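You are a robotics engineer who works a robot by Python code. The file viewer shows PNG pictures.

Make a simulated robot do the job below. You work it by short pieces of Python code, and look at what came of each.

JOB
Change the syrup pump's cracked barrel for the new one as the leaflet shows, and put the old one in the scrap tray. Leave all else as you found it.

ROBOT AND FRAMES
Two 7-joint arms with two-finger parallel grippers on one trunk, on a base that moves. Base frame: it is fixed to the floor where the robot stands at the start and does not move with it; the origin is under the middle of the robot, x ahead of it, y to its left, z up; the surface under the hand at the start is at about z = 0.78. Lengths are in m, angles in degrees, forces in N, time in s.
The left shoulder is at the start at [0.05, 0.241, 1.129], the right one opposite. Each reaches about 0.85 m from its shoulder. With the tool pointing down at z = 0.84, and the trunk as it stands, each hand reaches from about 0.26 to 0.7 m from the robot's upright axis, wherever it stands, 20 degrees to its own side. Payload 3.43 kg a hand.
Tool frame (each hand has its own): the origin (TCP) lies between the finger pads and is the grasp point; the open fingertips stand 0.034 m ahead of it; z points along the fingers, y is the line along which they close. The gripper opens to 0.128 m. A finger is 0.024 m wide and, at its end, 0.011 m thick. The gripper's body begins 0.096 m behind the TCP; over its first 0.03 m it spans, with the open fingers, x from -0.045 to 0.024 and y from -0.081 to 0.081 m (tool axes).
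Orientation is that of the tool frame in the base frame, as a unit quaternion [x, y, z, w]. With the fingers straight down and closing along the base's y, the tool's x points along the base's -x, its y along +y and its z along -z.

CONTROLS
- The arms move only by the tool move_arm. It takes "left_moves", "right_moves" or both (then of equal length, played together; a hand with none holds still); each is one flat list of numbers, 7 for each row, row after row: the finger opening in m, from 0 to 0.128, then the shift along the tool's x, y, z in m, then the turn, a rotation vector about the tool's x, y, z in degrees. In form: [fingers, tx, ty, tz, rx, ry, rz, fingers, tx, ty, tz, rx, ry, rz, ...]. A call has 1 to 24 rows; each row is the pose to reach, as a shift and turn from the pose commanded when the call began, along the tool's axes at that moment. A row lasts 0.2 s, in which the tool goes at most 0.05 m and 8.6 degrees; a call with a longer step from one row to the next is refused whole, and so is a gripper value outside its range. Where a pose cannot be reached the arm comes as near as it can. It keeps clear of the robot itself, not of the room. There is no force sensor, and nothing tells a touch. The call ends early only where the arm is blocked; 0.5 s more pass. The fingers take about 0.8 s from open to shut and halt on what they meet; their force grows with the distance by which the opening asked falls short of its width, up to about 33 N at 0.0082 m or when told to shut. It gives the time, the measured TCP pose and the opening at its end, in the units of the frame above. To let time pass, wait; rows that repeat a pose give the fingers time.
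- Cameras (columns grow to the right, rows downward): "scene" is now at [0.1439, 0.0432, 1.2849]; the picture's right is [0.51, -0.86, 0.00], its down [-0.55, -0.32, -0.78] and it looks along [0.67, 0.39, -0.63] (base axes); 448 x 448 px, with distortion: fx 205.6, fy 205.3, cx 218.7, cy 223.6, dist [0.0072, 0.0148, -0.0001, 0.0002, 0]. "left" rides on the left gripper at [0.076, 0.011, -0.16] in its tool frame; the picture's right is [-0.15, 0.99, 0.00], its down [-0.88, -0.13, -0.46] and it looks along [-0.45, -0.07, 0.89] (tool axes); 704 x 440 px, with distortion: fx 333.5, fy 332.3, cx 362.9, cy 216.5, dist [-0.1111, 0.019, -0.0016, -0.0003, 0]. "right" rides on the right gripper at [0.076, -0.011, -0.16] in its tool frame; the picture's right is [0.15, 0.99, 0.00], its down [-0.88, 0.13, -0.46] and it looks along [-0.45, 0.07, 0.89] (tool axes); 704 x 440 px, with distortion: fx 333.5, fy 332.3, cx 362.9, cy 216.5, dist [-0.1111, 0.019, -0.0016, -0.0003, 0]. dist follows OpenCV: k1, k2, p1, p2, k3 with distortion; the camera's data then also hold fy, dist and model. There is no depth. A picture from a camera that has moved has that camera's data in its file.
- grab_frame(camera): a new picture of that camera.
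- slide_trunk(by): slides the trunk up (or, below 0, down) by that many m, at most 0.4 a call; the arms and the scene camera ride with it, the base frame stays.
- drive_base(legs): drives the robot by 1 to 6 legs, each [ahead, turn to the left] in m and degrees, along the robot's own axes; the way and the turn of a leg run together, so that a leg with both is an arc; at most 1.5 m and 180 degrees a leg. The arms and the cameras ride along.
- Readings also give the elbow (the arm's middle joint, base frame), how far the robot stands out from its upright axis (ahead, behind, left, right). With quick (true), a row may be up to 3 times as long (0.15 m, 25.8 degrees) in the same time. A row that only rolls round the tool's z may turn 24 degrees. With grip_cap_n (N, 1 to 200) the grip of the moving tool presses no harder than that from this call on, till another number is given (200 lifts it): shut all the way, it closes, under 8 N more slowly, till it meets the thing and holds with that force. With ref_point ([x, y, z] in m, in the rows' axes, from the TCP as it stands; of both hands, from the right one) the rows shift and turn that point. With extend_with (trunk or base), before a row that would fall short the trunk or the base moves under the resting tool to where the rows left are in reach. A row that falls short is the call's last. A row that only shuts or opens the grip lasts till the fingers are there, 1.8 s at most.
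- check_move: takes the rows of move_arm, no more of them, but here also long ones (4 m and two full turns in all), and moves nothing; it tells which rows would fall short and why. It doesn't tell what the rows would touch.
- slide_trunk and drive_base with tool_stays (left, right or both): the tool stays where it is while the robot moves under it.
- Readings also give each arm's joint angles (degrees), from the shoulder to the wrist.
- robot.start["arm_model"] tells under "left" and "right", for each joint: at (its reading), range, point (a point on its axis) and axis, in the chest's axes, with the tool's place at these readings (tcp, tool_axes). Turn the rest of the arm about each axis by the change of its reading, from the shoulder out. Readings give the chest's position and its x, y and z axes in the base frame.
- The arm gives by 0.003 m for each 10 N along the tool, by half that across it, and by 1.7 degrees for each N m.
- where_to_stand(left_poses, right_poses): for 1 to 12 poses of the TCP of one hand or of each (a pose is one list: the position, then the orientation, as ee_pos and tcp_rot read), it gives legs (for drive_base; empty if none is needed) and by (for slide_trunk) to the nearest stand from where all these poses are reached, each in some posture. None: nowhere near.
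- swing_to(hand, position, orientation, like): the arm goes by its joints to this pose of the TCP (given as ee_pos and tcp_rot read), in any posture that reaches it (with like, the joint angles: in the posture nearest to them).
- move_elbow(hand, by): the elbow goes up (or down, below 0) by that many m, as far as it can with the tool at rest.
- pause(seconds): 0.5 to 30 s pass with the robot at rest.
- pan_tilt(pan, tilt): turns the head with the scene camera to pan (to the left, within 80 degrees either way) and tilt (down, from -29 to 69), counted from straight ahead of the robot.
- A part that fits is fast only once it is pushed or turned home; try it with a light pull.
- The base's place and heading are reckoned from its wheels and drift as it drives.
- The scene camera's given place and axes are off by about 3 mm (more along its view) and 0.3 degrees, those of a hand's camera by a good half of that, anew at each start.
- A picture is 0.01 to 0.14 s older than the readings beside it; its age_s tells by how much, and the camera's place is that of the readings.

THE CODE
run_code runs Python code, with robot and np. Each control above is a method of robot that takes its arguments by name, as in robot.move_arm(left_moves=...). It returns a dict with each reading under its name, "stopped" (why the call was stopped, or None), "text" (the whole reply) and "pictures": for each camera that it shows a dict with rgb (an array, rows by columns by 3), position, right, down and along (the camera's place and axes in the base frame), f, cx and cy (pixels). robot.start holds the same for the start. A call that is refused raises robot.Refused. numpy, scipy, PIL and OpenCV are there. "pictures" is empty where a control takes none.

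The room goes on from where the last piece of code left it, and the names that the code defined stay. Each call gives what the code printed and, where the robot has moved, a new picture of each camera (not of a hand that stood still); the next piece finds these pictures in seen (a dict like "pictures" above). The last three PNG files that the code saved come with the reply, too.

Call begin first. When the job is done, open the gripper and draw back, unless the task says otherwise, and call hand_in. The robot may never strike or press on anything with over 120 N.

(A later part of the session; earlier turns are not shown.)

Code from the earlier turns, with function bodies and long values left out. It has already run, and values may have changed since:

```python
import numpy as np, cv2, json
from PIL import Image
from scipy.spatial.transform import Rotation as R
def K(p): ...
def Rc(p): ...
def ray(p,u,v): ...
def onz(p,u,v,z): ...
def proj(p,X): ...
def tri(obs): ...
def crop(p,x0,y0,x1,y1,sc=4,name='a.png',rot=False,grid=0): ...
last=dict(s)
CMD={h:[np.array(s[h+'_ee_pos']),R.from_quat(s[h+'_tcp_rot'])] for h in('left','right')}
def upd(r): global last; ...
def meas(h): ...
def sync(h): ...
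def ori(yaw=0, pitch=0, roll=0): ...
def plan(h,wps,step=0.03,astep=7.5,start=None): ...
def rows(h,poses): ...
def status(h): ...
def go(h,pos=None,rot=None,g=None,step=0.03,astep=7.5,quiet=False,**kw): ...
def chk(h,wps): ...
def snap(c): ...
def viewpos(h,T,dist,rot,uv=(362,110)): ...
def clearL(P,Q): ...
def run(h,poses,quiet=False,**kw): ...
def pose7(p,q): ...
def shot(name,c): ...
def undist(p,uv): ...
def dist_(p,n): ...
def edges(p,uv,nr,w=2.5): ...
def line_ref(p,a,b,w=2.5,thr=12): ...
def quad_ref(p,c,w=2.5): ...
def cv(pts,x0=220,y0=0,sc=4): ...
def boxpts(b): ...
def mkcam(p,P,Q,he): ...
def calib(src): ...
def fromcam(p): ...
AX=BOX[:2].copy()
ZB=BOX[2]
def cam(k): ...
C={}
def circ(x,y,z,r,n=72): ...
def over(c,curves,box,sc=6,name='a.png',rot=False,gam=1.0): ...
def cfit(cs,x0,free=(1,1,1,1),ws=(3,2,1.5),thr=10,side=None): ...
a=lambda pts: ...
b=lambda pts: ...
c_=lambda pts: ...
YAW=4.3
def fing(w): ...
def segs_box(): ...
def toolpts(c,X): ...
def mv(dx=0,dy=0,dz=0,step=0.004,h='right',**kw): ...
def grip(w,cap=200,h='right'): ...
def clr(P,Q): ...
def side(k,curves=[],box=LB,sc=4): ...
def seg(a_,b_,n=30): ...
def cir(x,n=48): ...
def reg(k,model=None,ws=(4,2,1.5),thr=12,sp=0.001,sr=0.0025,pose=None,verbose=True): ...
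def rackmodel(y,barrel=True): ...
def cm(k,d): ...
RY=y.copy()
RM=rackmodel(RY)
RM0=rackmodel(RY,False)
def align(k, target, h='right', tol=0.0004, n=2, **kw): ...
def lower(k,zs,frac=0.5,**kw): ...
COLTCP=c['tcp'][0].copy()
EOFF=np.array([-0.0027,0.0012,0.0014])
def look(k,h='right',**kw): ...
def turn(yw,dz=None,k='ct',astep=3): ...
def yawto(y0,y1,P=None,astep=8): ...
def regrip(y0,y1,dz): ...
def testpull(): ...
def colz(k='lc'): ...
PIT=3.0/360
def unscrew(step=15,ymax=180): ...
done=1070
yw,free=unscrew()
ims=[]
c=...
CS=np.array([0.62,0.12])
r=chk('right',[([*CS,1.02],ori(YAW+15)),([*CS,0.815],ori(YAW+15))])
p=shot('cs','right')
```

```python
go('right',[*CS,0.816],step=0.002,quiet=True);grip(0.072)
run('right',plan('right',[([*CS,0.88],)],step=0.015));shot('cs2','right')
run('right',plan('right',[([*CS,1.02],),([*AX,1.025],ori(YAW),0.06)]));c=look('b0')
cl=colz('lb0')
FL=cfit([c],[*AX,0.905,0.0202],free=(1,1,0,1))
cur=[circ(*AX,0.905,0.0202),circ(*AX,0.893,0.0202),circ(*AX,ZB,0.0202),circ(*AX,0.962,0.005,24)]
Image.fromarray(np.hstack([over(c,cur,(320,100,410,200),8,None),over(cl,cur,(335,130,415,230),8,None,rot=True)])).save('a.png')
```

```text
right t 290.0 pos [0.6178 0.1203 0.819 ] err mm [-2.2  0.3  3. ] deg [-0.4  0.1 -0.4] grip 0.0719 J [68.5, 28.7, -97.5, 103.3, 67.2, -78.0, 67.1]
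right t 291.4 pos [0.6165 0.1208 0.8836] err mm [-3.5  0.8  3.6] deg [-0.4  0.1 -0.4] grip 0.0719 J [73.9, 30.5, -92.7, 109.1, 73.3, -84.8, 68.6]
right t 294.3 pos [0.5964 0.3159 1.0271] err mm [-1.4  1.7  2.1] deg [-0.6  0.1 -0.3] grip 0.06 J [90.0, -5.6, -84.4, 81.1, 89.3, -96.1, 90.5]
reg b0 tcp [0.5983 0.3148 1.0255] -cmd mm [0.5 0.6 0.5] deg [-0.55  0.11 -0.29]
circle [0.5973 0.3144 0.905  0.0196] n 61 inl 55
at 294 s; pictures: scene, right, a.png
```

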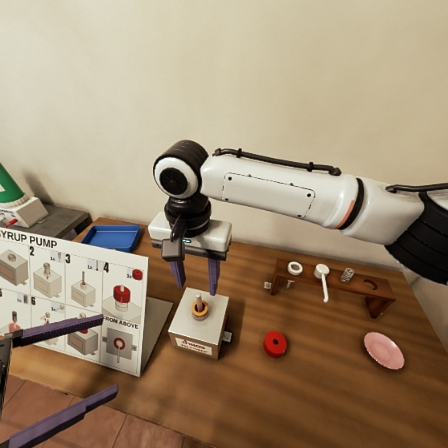

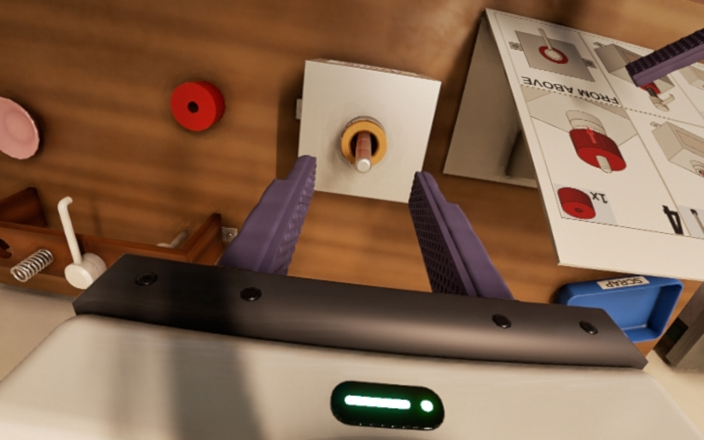

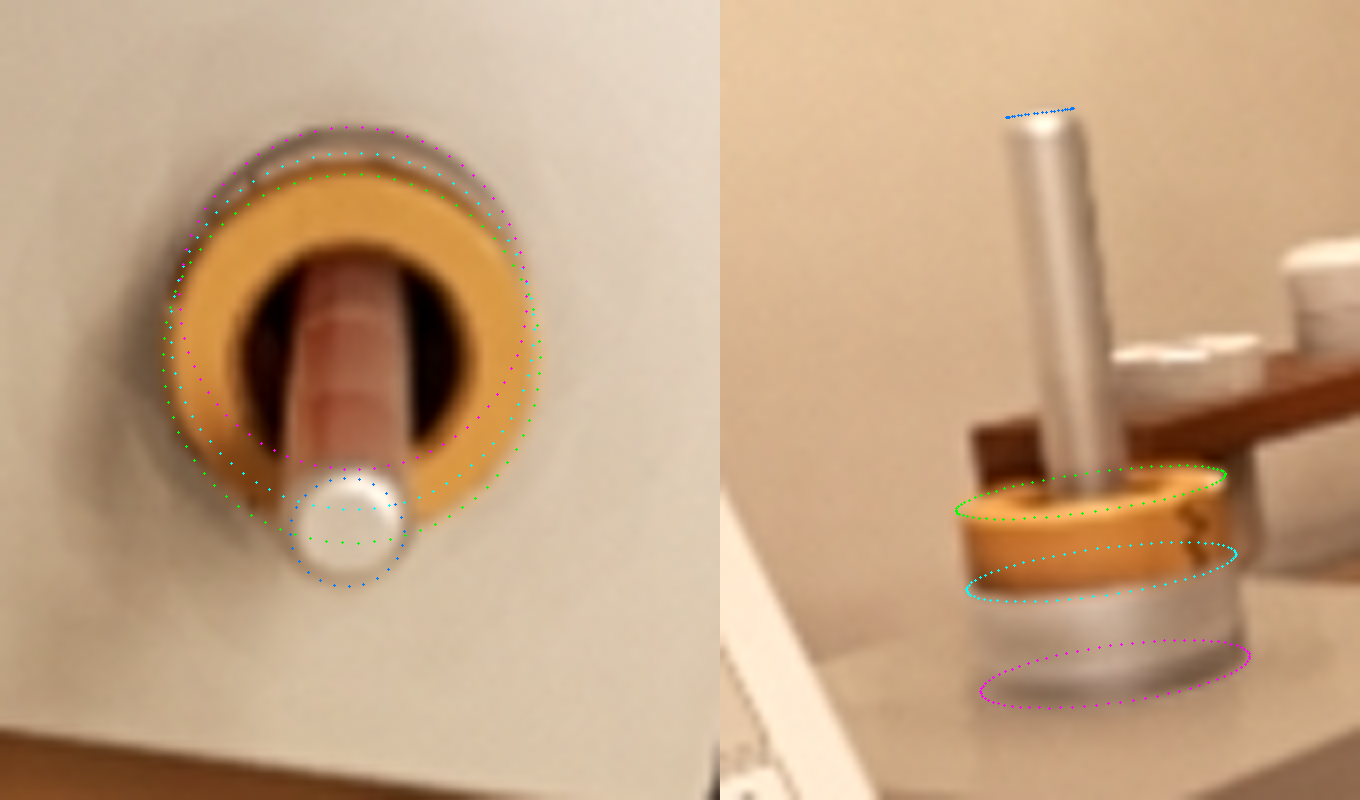

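```python
CMD['right']=[CMD['right'][0],R.from_rotvec(np.radians([-0.05,0.06,-0.12]))*CMD['right'][1]]
def align(k,target,rot=None,tol=0.0004,n=3,**kw):
    # bring the registered TCP onto target (xy or xyz), and its tilt onto rot
    target=np.array(target,float);m=len(target)
    for i in range(n+1):
        c=look(k,verbose=False,**kw);e=np.zeros(3);e[:m]=target-c['tcp'][0][:m]
        er=np.zeros(3) if rot is None else (rot*c['tcp'][1].inv()).as_rotvec()
        if (np.linalg.norm(e)<tol and np.degrees(np.linalg.norm(er[:2]))<0.2) or i==n or np.linalg.norm(e)>0.005: break
        go('right',CMD['right'][0]+e*0.85,R.from_rotvec(er*0.8)*CMD['right'][1],step=0.002,quiet=True)
    print('align',k,i,'tcp',c['tcp'][0],'res mm',(e*1000).round(1),'deg',np.degrees(er).round(2),'cmd',CMD['right'][0]);return c
go('right',[*AX,0.945],ori(YAW),step=0.015,quiet=True);go('right',[*AX,0.929],step=0.005,quiet=True)
c=align('b1',[*AX,0.9288],ori(YAW))
cl=colz('lb1')
Image.fromarray(np.hstack([over(c,cur,(300,130,430,260),6,None),over(cl,cur,(325,120,425,250),6,None,rot=True)])).save('a.png')
```

```text
align b1 3 tcp [0.5975 0.3146 0.929 ] res mm [ 0.3 -0.4 -0.2] deg [ 0.47 -0.13  0.32] cmd [0.5971 0.3146 0.9273]
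at 299 s; pictures: scene, right, a.png
```

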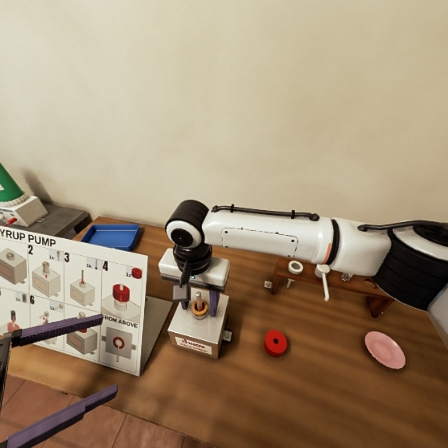

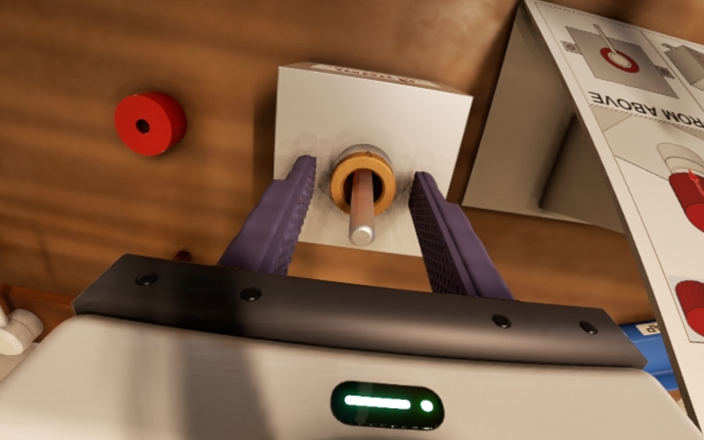

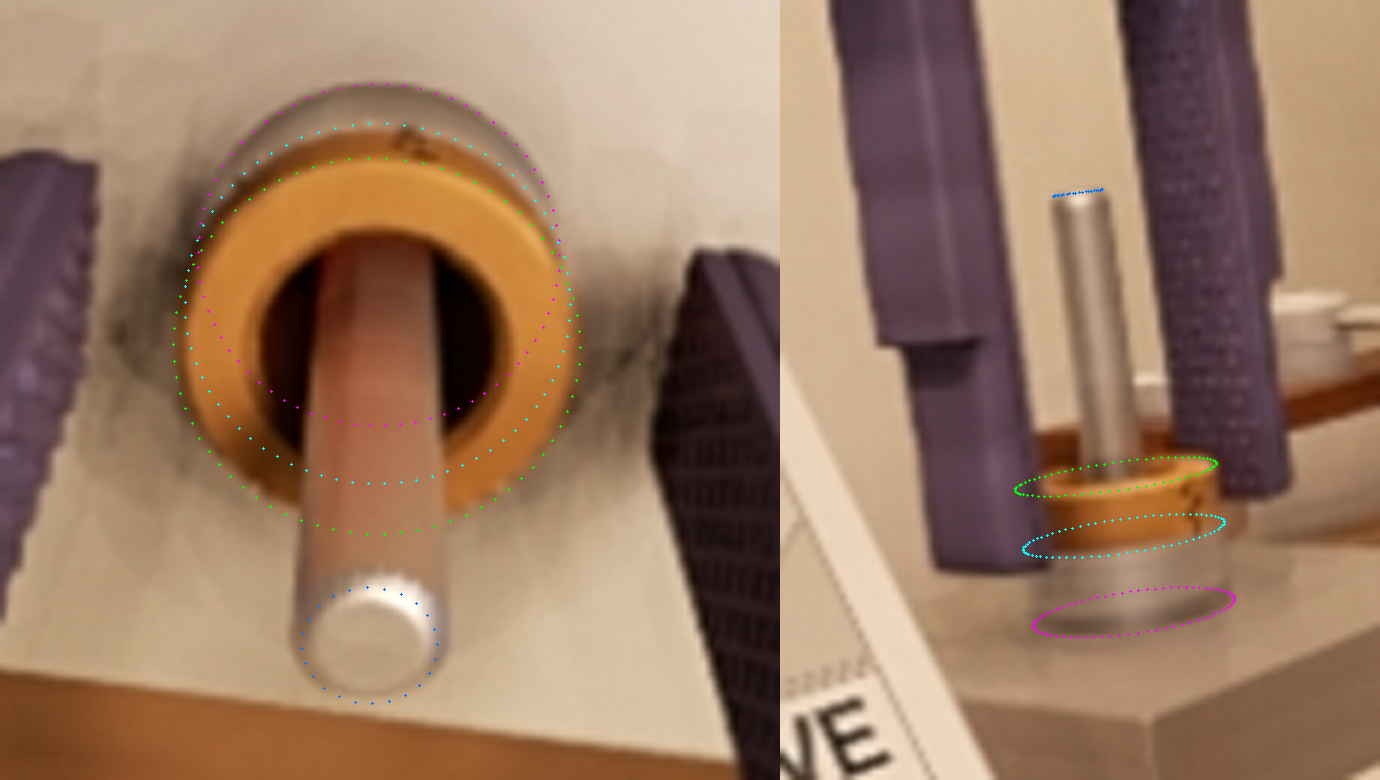

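```python
def dv(Q,Q0): return np.degrees((Q*Q0.inv()).as_rotvec()).round(2)
print('cmd',dv(CMD['right'][1],ori(YAW)),'meas',dv(meas('right')[1],ori(YAW)),'reg',dv(C['b1']['tcp'][1],ori(YAW)))
for sr in(0.0025,0.02):
    c=reg('b1',pose=(C['b1']['tcp'][0],ori(YAW)),sr=sr,sp=0.003);print(sr,c['tcp'][0],dv(c['tcp'][1],ori(YAW)))
print(last['text'])
```

```text
cmd [ 0.04  0.02 -0.04] meas [-0.46  0.1  -0.4 ] reg [-0.47  0.13 -0.32]
reg b1 d mm [-0.1 -0.5 -0. ] deg [-0.01  0.07 -0.11] inl 88 / 93
0.0025 [0.5974 0.3141 0.929 ] [-0.01  0.07 -0.11]
reg b1 d mm [0.2 0.3 0.1] deg [-0.31  0.24 -0.23] inl 89 / 93
0.02 [0.5976 0.3144 0.9291] [-0.31  0.24 -0.23]
taken
at 299 s; pictures: none, as the robot has not moved
```

```python
EROT=R.from_rotvec(np.radians([0.1,-0.15,0.08]))
CMD['right']=[CMD['right'][0],R.from_rotvec(np.radians([-0.45,0.22,-0.35]))*CMD['right'][1]]
def look(k,h='right',**kw):
    p=shot(k,h)
    P,Q=p['cmd'];Pm,Qm=p['meas'];Pm=Pm-EOFF;Qm=EROT.inv()*Qm
    dP=Pm-P;dq=(Qm*Q.inv()).as_rotvec()
    P0=P+np.where(np.abs(dP)>0.002,dP,dP*0.5);Q0=R.from_rotvec(dq*(1 if np.degrees(np.linalg.norm(dq))>0.5 else 0.7))*Q
    v=kw.pop('verbose',True);c=reg(k,pose=(P0,Q0),verbose=False,**kw)
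    if v: print('reg',k,'tcp',c['tcp'][0],'-cmd mm',((c['tcp'][0]-P)*1000).round(1),'deg',dv(c['tcp'][1],Q))
    return c
go('right',None,ori(YAW));c=align('b1',[*AX,0.9290]);print(dv(c['tcp'][1],ori(YAW)))
grip(0.0,cap=25);c=look('b2');OBTCP=c['tcp'][0].copy();OBCMD=CMD['right'][0].copy()
ims=[]
for d in(3,5):
    mv(dz=d,step=0.0015,quiet=True);c=look('b3');ims.append(over(colz(),[],(325,120,425,250),6,None,rot=True))
    if c['tcp'][0][2]-CMD['right'][0][2]<-0.0015: break
Image.fromarray(np.hstack(ims)).save('a.png')
```

```text
right t 299.7 pos [0.5946 0.3154 0.9303] err mm [-2.5  0.8  3. ] deg [ 0.2 -0.2  0.3] grip 0.06 J [82.2, -4.9, -92.7, 81.7, 82.4, -86.8, 90.1]
align b1 3 tcp [0.5984 0.3138 0.9291] res mm [-0.6  0.5 -0.1] deg [0. 0. 0.] cmd [0.5976 0.3142 0.9268]
[ 0.1  -0.06  0.17]
right t 302.8 pos [0.5968 0.3134 0.9312] err mm [-0.8 -0.8  4.4] deg [ 0.2 -0.2  0.3] grip 0.0389 J [82.2, -4.8, -92.6, 81.5, 82.4, -86.9, 89.9]
reg b2 tcp [0.5986 0.3134 0.9289] -cmd mm [ 1.  -0.7  2.1] deg [ 0.1  -0.05  0.22]
reg b3 tcp [0.5985 0.3141 0.9309] -cmd mm [ 0.9 -0.1  1.1] deg [ 0.11 -0.06  0.21]
reg b3 tcp [0.5988 0.3142 0.9362] -cmd mm [1.2 0.  1.4] deg [ 0.1  -0.08  0.2 ]
at 304 s; pictures: scene, right, a.png
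```

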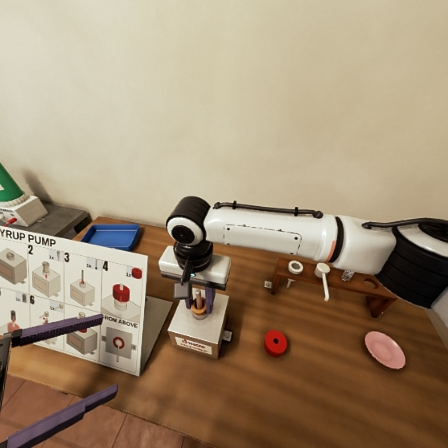

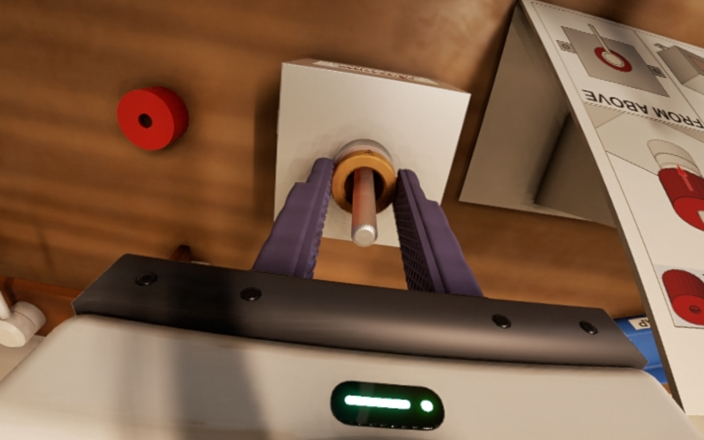

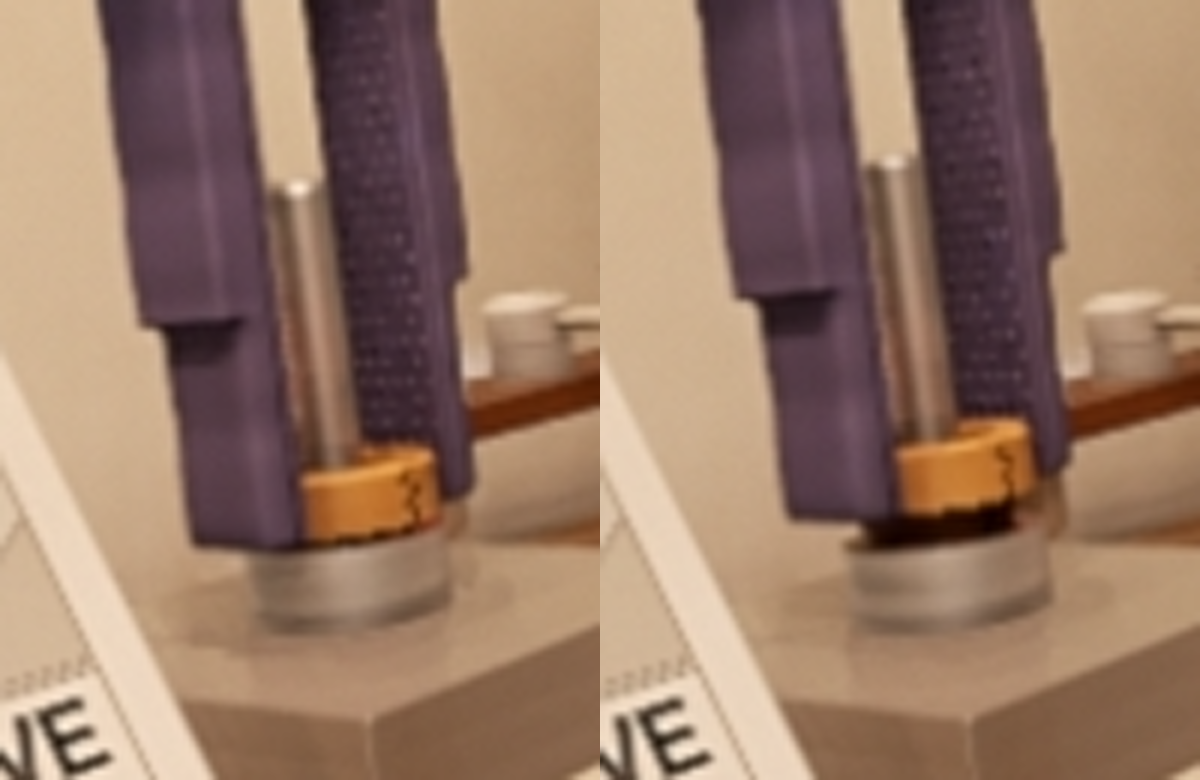

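```python
ims=[]
for d in(25,35,55):
    mv(dz=d,step=0.005,quiet=True);c=look('b4');cl=colz();ims.append(over(cl,[],(335,130,420,290),5,None,rot=True))
    if c['tcp'][0][2]-CMD['right'][0][2]<-0.0015: break
Image.fromarray(np.hstack(ims)).save('a.png');status('right')
P=c['tcp'][0];ob=cfit([c],[P[0]-0.0008,P[1],P[2]-0.024,0.0195],free=(1,1,0,1));print('flange in hand',(ob[:3]-P)*1000)
```

```text
reg b4 tcp [0.5983 0.3139 0.9615] -cmd mm [ 0.7 -0.2  1.7] deg [-0.05 -0.08  0.17]
reg b4 tcp [0.5975 0.3141 0.9961] -cmd mm [-0.  -0.   1.3] deg [ 0.01 -0.03  0.17]
reg b4 tcp [0.5977 0.3135 1.0505] -cmd mm [ 0.2 -0.6  0.7] deg [ 0.02 -0.07  0.21]
right t 310.0 pos [0.5946 0.3137 1.0522] err mm [-3.  -0.5  2.4] deg [ 0.1 -0.2  0.2] grip 0.0389 J [92.8, -5.2, -82.1, 81.8, 91.4, -97.9, 90.5]
circle [0.5966 0.3137 1.0265 0.0196] n 47 inl 32
flange in hand [ -1.1205   0.1684 -24.    ]
at 310 s; pictures: scene, right, a.png
```

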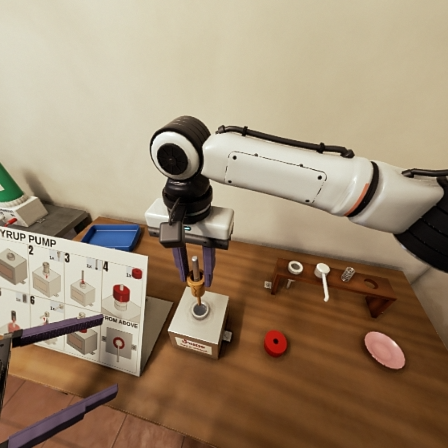

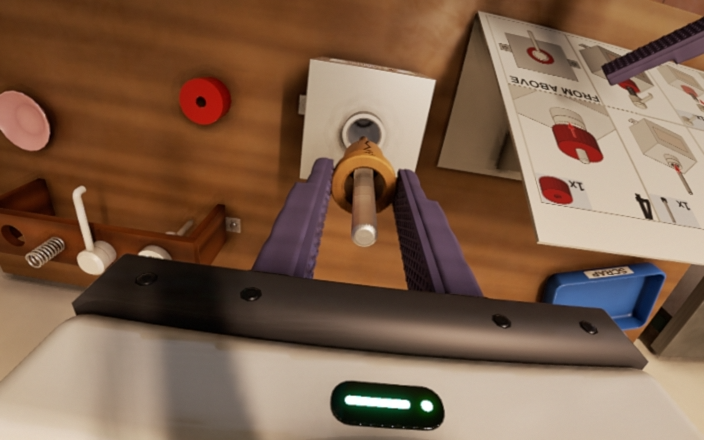

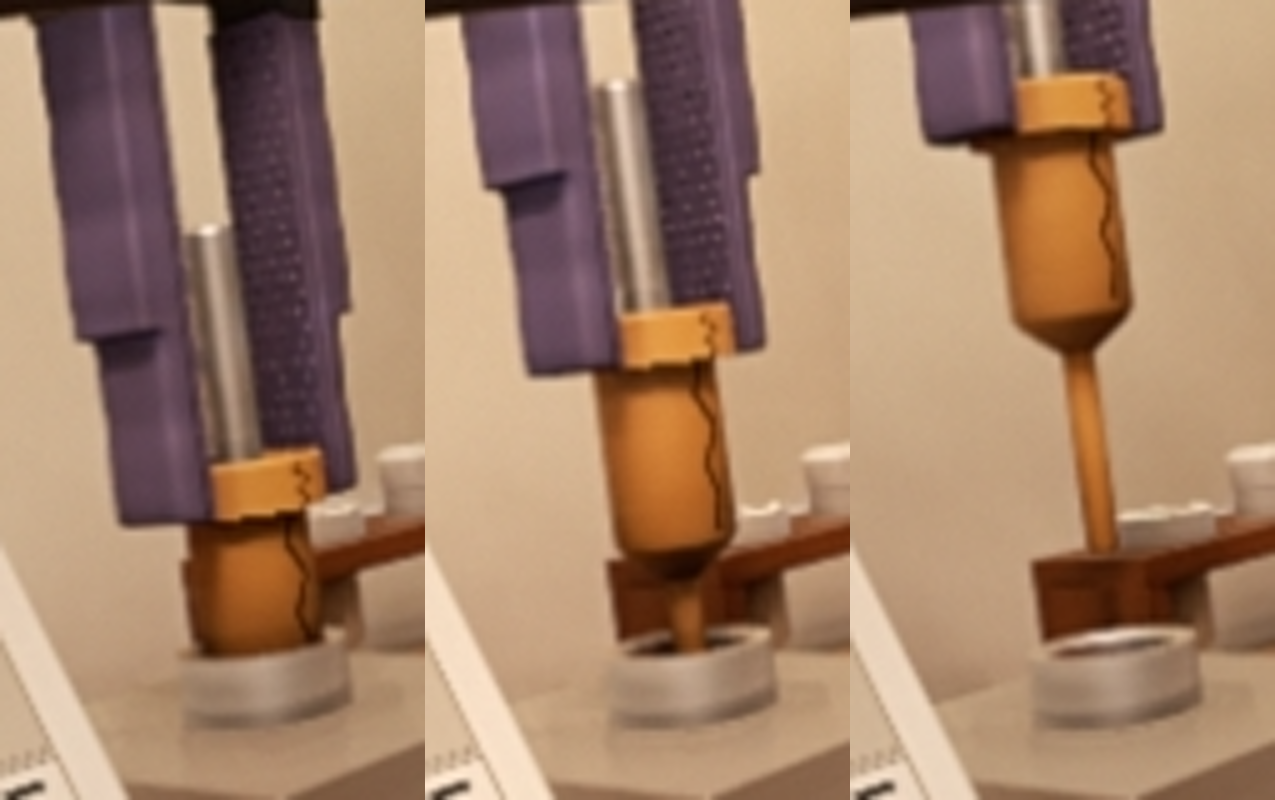

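```python
HOLE=RY[6:8].copy();T=HOLE-[-0.0011,0.0002]
wp=[([*AX,1.075],),([0.72,0.05,1.075],),([*T,1.07],),([*T,1.035],)]
r=chk('right',wp+[([*T,0.92],)]);assert 'every row' in r['text']
run('right',plan('right',wp,step=0.025));print(last['right_elbow'],last['stands out'])
c=align('b5',T,model=RM,thr=4)
P=c['tcp'][0];ob=cfit([c],[P[0]-0.0008,P[1],P[2]-0.024,0.0195],free=(1,1,0,1));print('flange in hand',(ob[:3]-P)*1000)
over(c,[m[0] for m in RM],(250,80,640,270),3.5,'a.png');Image.fromarray(side('l9',box=(270,150,370,270),sc=8)).save('b.png')
```

```text
every row is in reach
right t 315.2 pos [ 0.8221 -0.1007  1.0374] err mm [1.  1.3 2.4] deg [ 0.1 -0.2  0.2] grip 0.0389 J [88.2, 45.3, -79.0, 71.1, 85.6, -98.5, 28.6]
[0.5614, -0.2458, 1.2319] [0.605, 0.28, 0.535, 0.512]
align b5 2 tcp [ 0.8215 -0.1021  1.0371] res mm [-0.4  0.1  0. ] deg [0. 0. 0.] cmd [ 0.8163 -0.1023  1.035 ]
circle [ 0.8212 -0.1018  1.0131  0.019 ] n 48 inl 44
flange in hand [ -0.2451   0.2671 -24.    ]
at 317 s; pictures: scene, right, a.png, b.png
```

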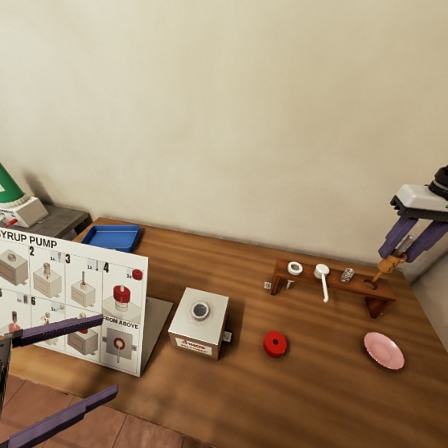

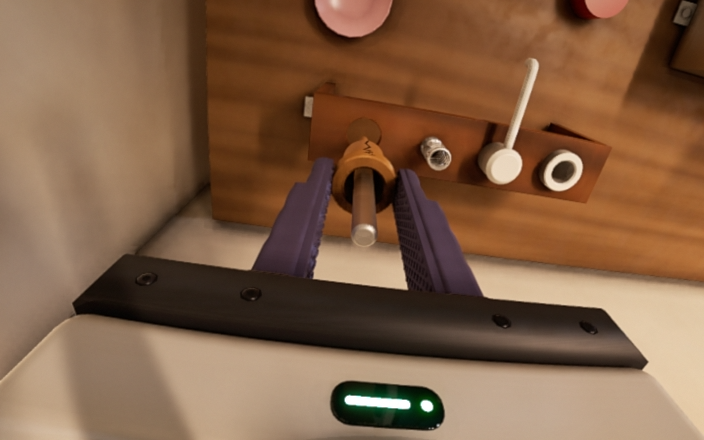

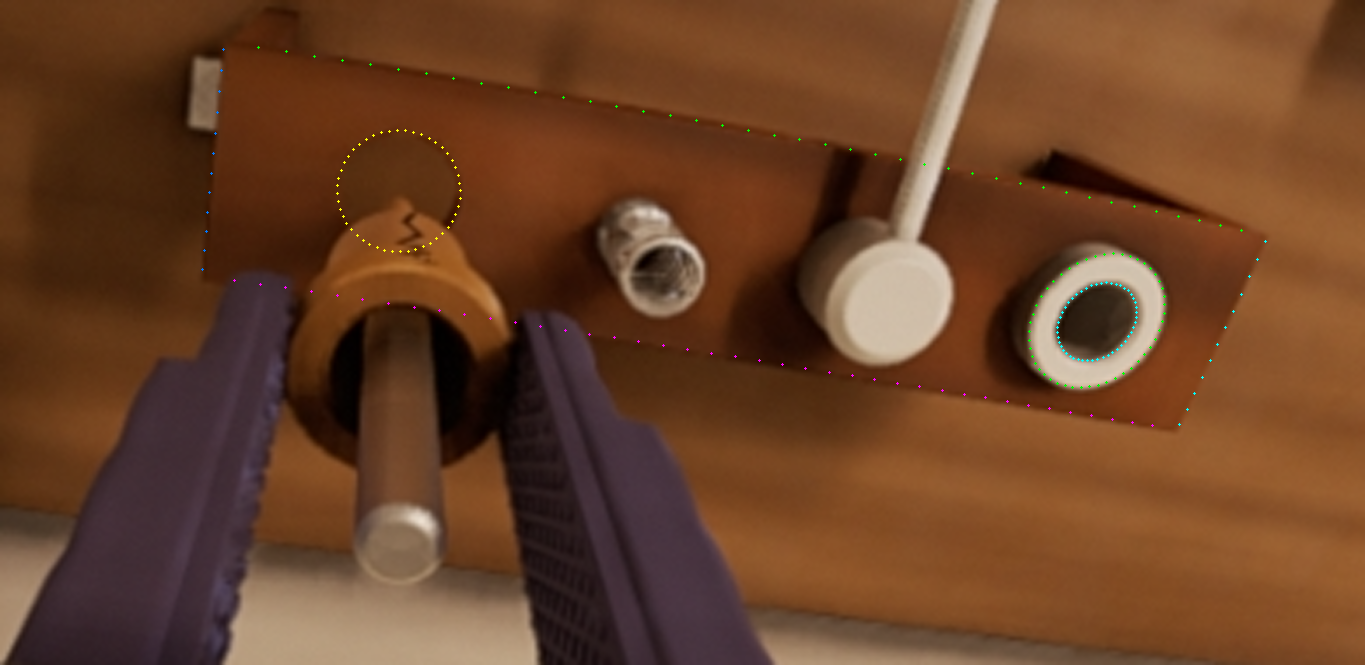

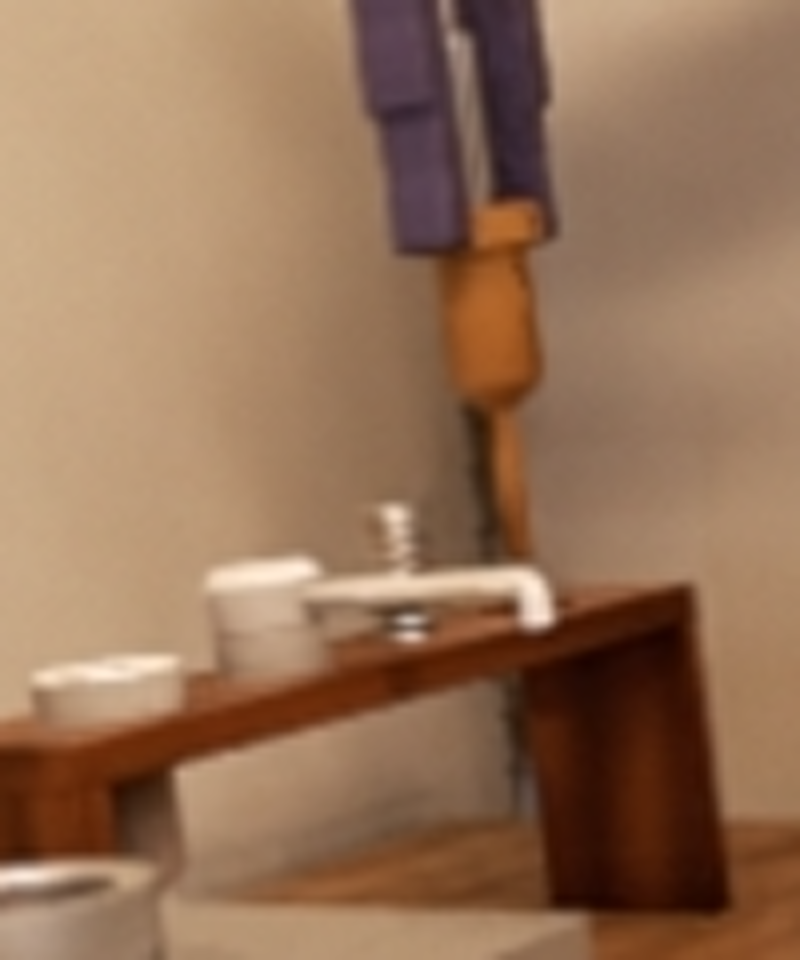

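```python
def reframe(deg,dp=(0,0,0),about=None):
    r_=R.from_euler('z',deg,degrees=True);o=np.array([*AX,0.95]) if about is None else about
    CMD['right']=[o+r_.apply(CMD['right'][0]-o)+np.array(dp)/1000,r_*CMD['right'][1]]
reframe(0.4,(0.2,-0.4,1.0))
T=HOLE-[-0.0008,0.0002]
go('right',[*CMD['right'][0][:2],0.978],step=0.008);c=align('b6',T,model=RM,thr=4,n=2)
c=lower('b7',[0.962,0.952,0.935,0.925,0.9225,0.9205,0.9185,0.9165],model=RM,thr=4)
over(c,[m[0] for m in RM],(250,80,640,270),3.5,'a.png');Image.fromarray(side('l9',box=(270,130,370,250),sc=8)).save('b.png')
```

```text
right t 319.1 pos [ 0.8173 -0.1023  0.9795] err mm [-2.1 -1.1  1.5] deg [ 0.1 -0.2 -0.2] grip 0.0389 J [81.7, 46.5, -79.4, 73.2, 83.2, -92.5, 29.3]
align b6 2 tcp [ 0.8203 -0.1025  0.9784] res mm [0.5 0.5 0. ] deg [0. 0. 0.] cmd [ 0.8198 -0.1012  0.978 ]
  cmd z 0.9620 tcp [ 0.8206 -0.1017  0.9625] lag 0.5 meas [ 0.8162 -0.1001  0.9627]
  cmd z 0.9520 tcp [ 0.821  -0.1017  0.9526] lag 0.6 meas [ 0.8174 -0.1008  0.9537]
  cmd z 0.9350 tcp [ 0.8212 -0.1018  0.9348] lag -0.2 meas [ 0.8174 -0.1     0.9352]
  cmd z 0.9250 tcp [ 0.8214 -0.1012  0.9249] lag -0.1 meas [ 0.8187 -0.1003  0.9261]
  cmd z 0.9225 tcp [ 0.8216 -0.1012  0.922 ] lag -0.5 meas [ 0.8183 -0.1002  0.9225]
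  cmd z 0.9205 tcp [ 0.8216 -0.1013  0.9206] lag 0.1 meas [ 0.8175 -0.0997  0.9223]
  cmd z 0.9185 tcp [ 0.8216 -0.1013  0.9207] lag 2.2 meas [ 0.8175 -0.0996  0.9222]
stall
at 328 s; pictures: scene, right, a.png, b.png
```

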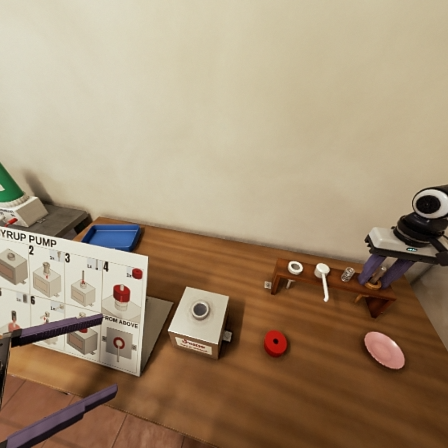

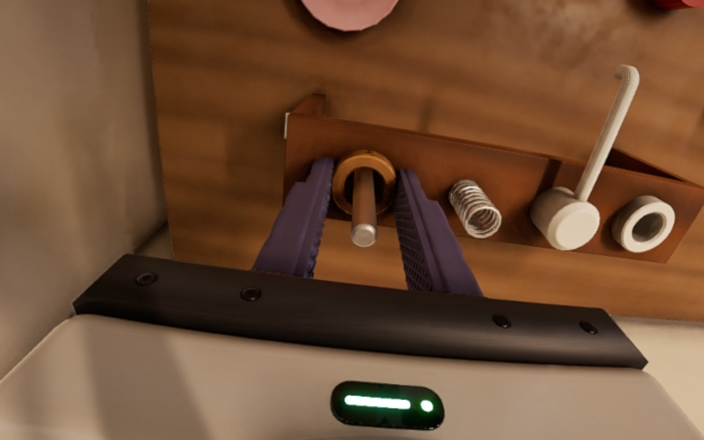

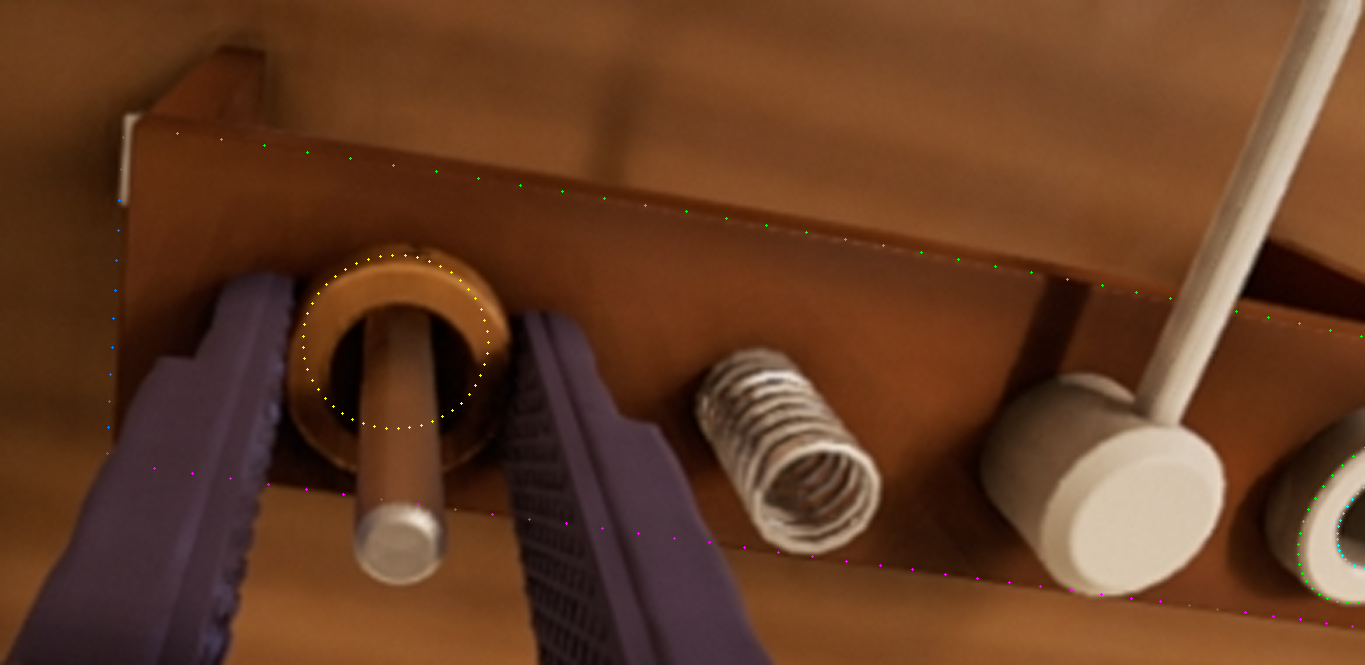

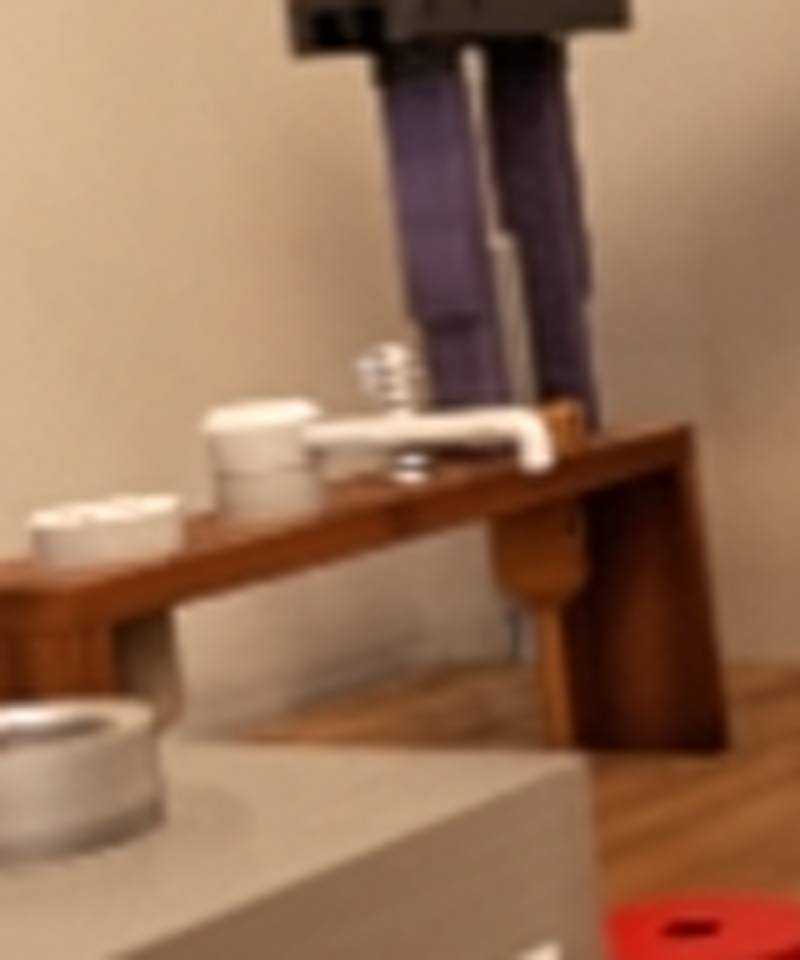

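```python
mv(dz=1.7,quiet=True);grip(0.052,cap=25)
mv(dz=90,step=0.015,quiet=True);c=look('b8',model=RM,thr=4)
NB=RY[9:11].copy()
run('right',plan('right',[([*NB,1.01],),([*NB,0.95],)],step=0.02));c=look('n0',model=RM,thr=4)
go('right',[*NB,0.930],step=0.005,quiet=True);c=align('n1',NB,model=RM,thr=4,n=2)
dz=0.9210-c['tcp'][0][2];mv(dz=dz*1000,step=0.003,quiet=True);c=look('n2',model=RM,thr=4)
over(c,[m[0] for m in RM]+[toolpts(c,fing(0.052))],(230,100,500,270),5,'a.png')
```

```text
right t 329.9 pos [ 0.8176 -0.0998  0.9222] err mm [-2.2  1.4  2. ] deg [ 0.  -0.2 -0.2] grip 0.0514 J [77.6, 45.5, -82.6, 71.1, 82.2, -85.7, 28.6]
reg b8 tcp [ 0.8206 -0.1016  1.0101] -cmd mm [ 0.8 -0.4 -0.1] deg [-0.09 -0.04 -0.16]
right t 334.5 pos [0.8009 0.0992 0.951 ] err mm [-3.   1.3  1. ] deg [ 0.  -0.1 -0.2] grip 0.0516 J [81.8, 21.9, -83.3, 68.0, 81.5, -90.5, 48.9]
reg n0 tcp [0.8041 0.0979 0.95  ] -cmd mm [ 0.2  0.  -0. ] deg [-0.08  0.07 -0.18]
align n1 2 tcp [0.8037 0.0975 0.9301] res mm [0.2 0.5 0. ] deg [0. 0. 0.] cmd [0.8028 0.0983 0.93  ]
reg n2 tcp [0.8042 0.0975 0.9206] -cmd mm [ 1.3 -0.8 -0.2] deg [-0.   -0.02 -0.17]
at 338 s; pictures: scene, right, left, a.png
```

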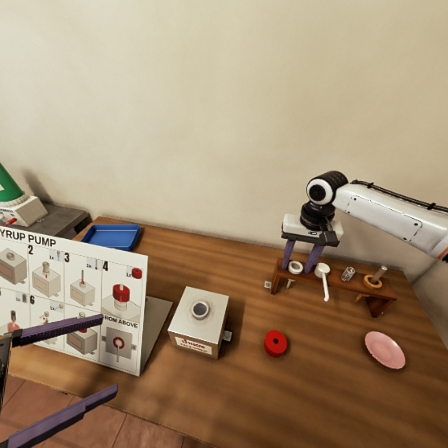

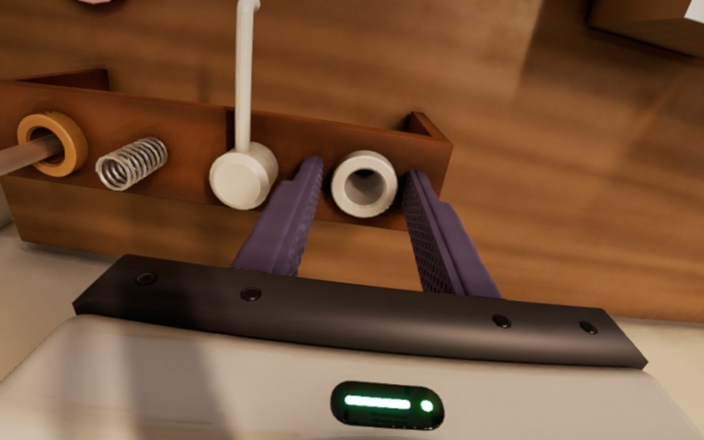

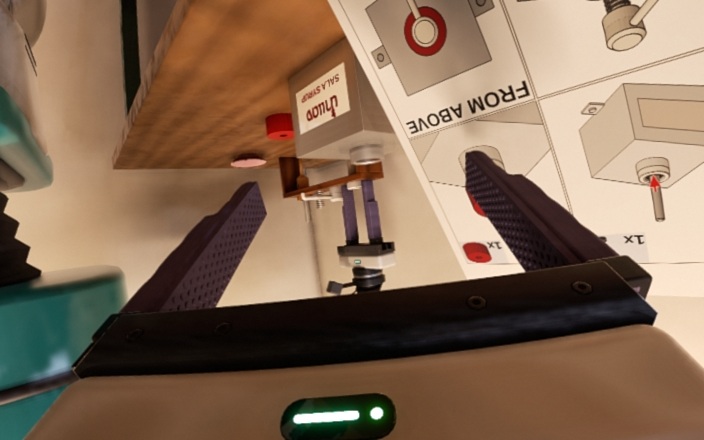

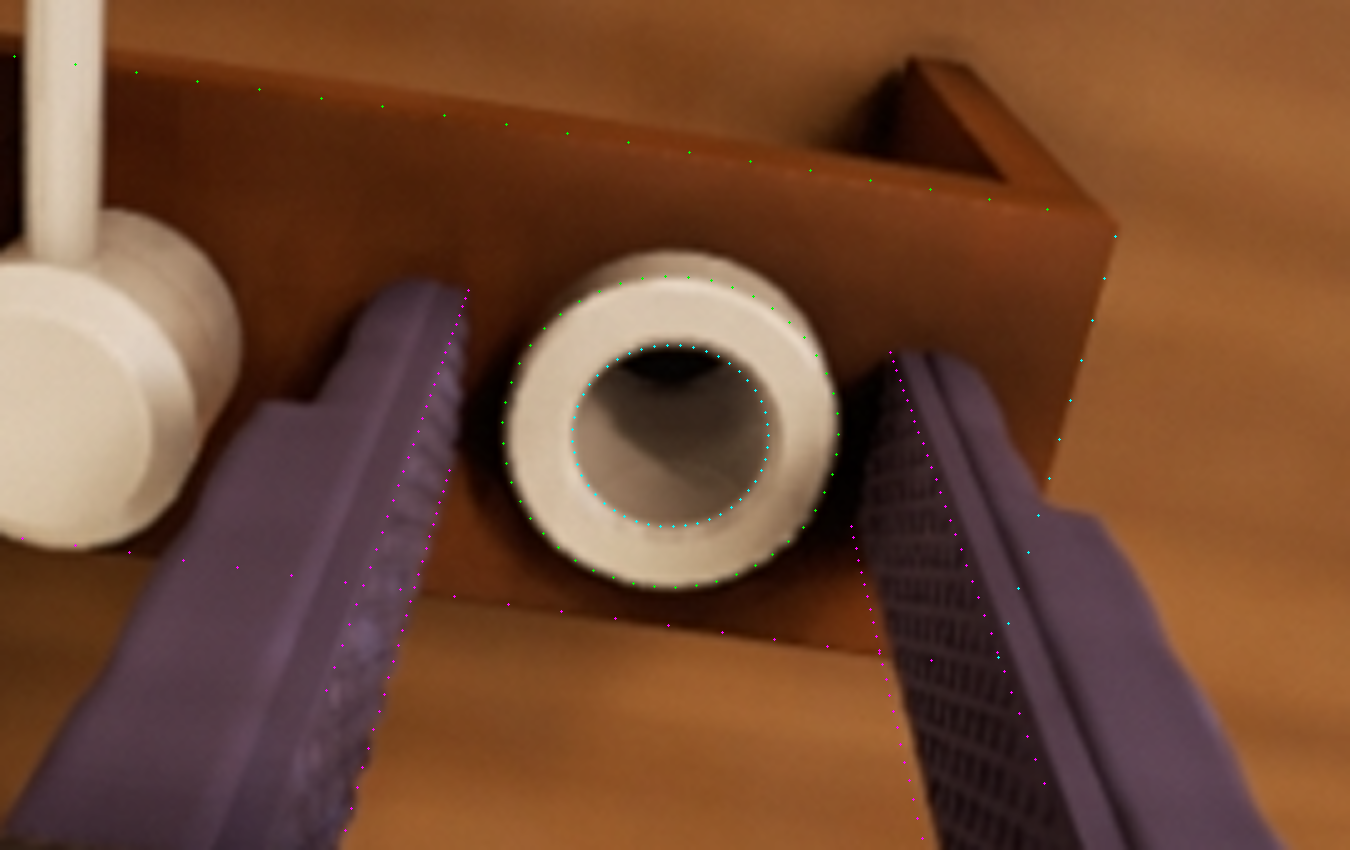

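```python
grip(0.0,cap=25);c=look('n3',model=RM,thr=4)
mv(dz=8,step=0.002,quiet=True);c=look('n4',model=RM0,thr=4)
assert c['tcp'][0][2]-CMD['right'][0][2]>-0.002
mv(dz=50,step=0.006,quiet=True);mv(dz=75,step=0.012,quiet=True);c=look('n5',model=RM0,thr=4)
run('right',plan('right',[([0.70,0.2,1.06],),([*AX,1.055],),([*AX,1.04],)],step=0.02));c=look('n6')
P=c['tcp'][0];o1=cfit([c],[P[0],P[1],P[2]-0.0245,0.0198],free=(1,1,0,1));o2=cfit([c],[P[0],P[1],P[2]-0.0245,0.0117],free=(1,1,0,1));print('flange in hand',(o1[:3]-P)*1000,(o2[:3]-P)*1000)
cl=colz();x,y_=o2[:2];z=P[2]-0.0245
cur2=[circ(x,y_,z,0.0198),circ(x,y_,z-0.055,0.015),circ(x,y_,z-0.112,0.0035,16),circ(*AX,0.893,0.0202),circ(*AX,0.893,0.016)]
Image.fromarray(np.hstack([over(c,cur2,(310,95,420,255),6,None),over(cl,cur2,(325,130,425,290),6,None,rot=True)])).save('a.png')
```

```text
right t 339.9 pos [0.8014 0.1008 0.9221] err mm [-1.4  2.5  1.2] deg [ 0.  -0.2 -0.2] grip 0.0385 J [79.0, 21.5, -83.8, 67.0, 79.6, -87.8, 48.4]
reg n3 tcp [0.8039 0.0977 0.9208] -cmd mm [ 1.1 -0.5 -0. ] deg [ 0.07  0.01 -0.17]
reg n4 tcp [0.8038 0.0984 0.9282] -cmd mm [ 0.9  0.2 -0.7] deg [-0.1  -0.02 -0.16]
reg n5 tcp [0.8032 0.0974 1.0541] -cmd mm [ 0.3 -0.9  0.2] deg [-0.08 -0.04 -0.44]
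right t 348.9 pos [0.5944 0.3155 1.0414] err mm [-3.4  1.3  1.4] deg [ 0.3 -0.1 -0.1] grip 0.0385 J [90.9, -5.1, -81.3, 82.2, 89.5, -98.2, 90.6]
reg n6 tcp [0.5979 0.3148 1.0402] -cmd mm [0.1 0.6 0.2] deg [ 0.2   0.02 -0.07]
circle [0.5975 0.3157 1.0157 0.0198] n 57 inl 41
circle [0.5974 0.3152 1.0157 0.0119] n 54 inl 52
flange in hand [ -0.3515   0.933  -24.5   ] [ -0.5121   0.3862 -24.5   ]
at 349 s; pictures: scene, right, a.png
```

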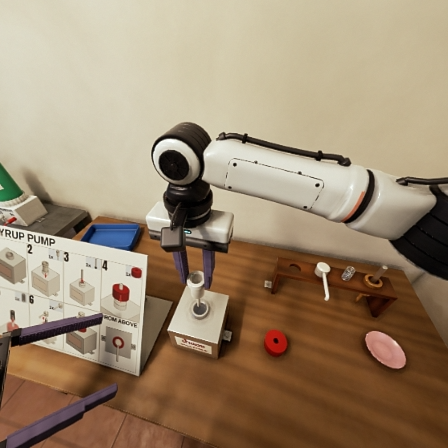

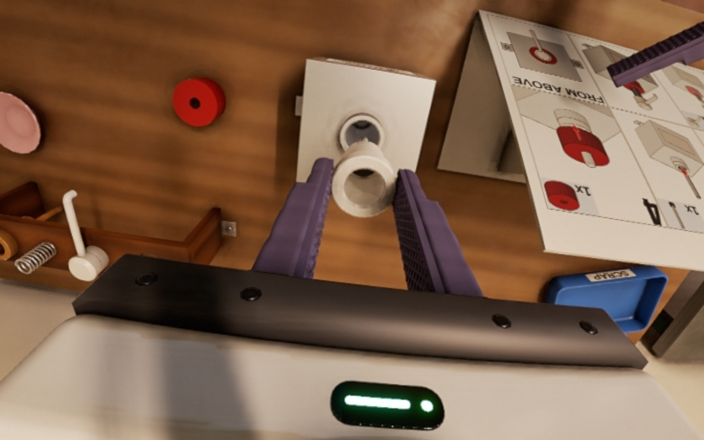

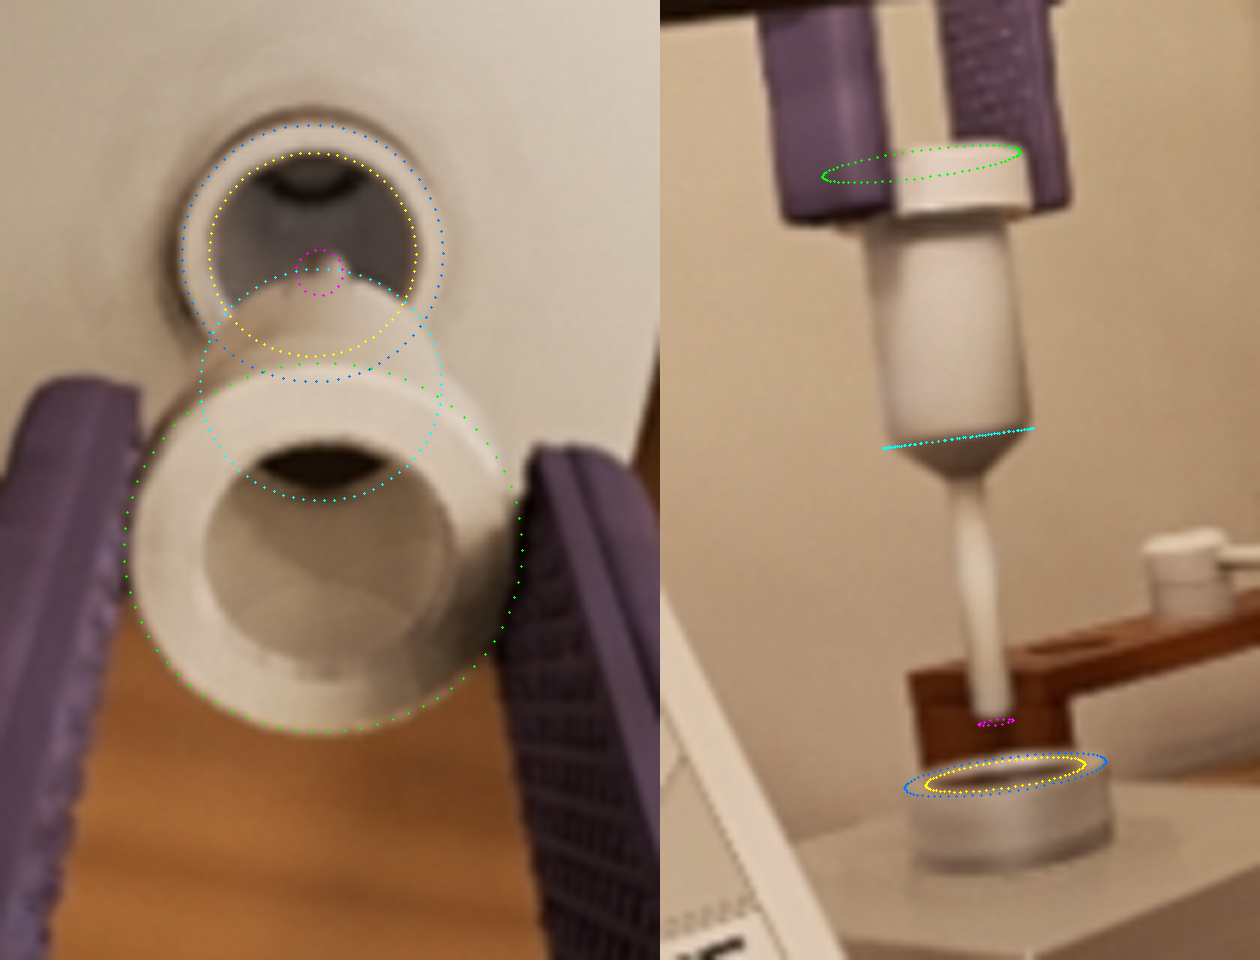

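```python
T=AX-[-0.0004,0.0004]
go('right',[*T,0.985],step=0.008,quiet=True);c=align('n7',T,n=2)
c=lower('n8',[0.975,0.968,0.958,0.945,0.935,0.931,0.929,0.927,0.925])
cl=colz()
Image.fromarray(np.hstack([over(c,cur,(300,130,430,260),6,None),over(cl,cur,(325,120,425,250),6,None,rot=True)])).save('a.png')
```

```text
align n7 0 tcp [0.5986 0.3138 0.986 ] res mm [-0.4  0.   0. ] deg [0. 0. 0.] cmd [0.5982 0.3138 0.985 ]
  cmd z 0.9750 tcp [0.5986 0.314  0.9759] lag 0.9 meas [0.5965 0.3144 0.9768]
  cmd z 0.9680 tcp [0.5987 0.3142 0.969 ] lag 1.0 meas [0.5964 0.3142 0.9696]
  cmd z 0.9580 tcp [0.5987 0.3139 0.9591] lag 1.1 meas [0.5959 0.3143 0.9602]
  cmd z 0.9450 tcp [0.5986 0.314  0.9461] lag 1.1 meas [0.5955 0.3149 0.9473]
  cmd z 0.9350 tcp [0.5983 0.314  0.9356] lag 0.6 meas [0.5952 0.316  0.9373]
  cmd z 0.9310 tcp [0.5986 0.3141 0.9316] lag 0.6 meas [0.5954 0.3151 0.933 ]
  cmd z 0.9290 tcp [0.5986 0.314  0.9303] lag 1.3 meas [0.596  0.3146 0.9309]
  cmd z 0.9270 tcp [0.5986 0.314  0.9295] lag 2.5 meas [0.596  0.3141 0.9312]
stall
at 360 s; pictures: scene, right, a.png
```

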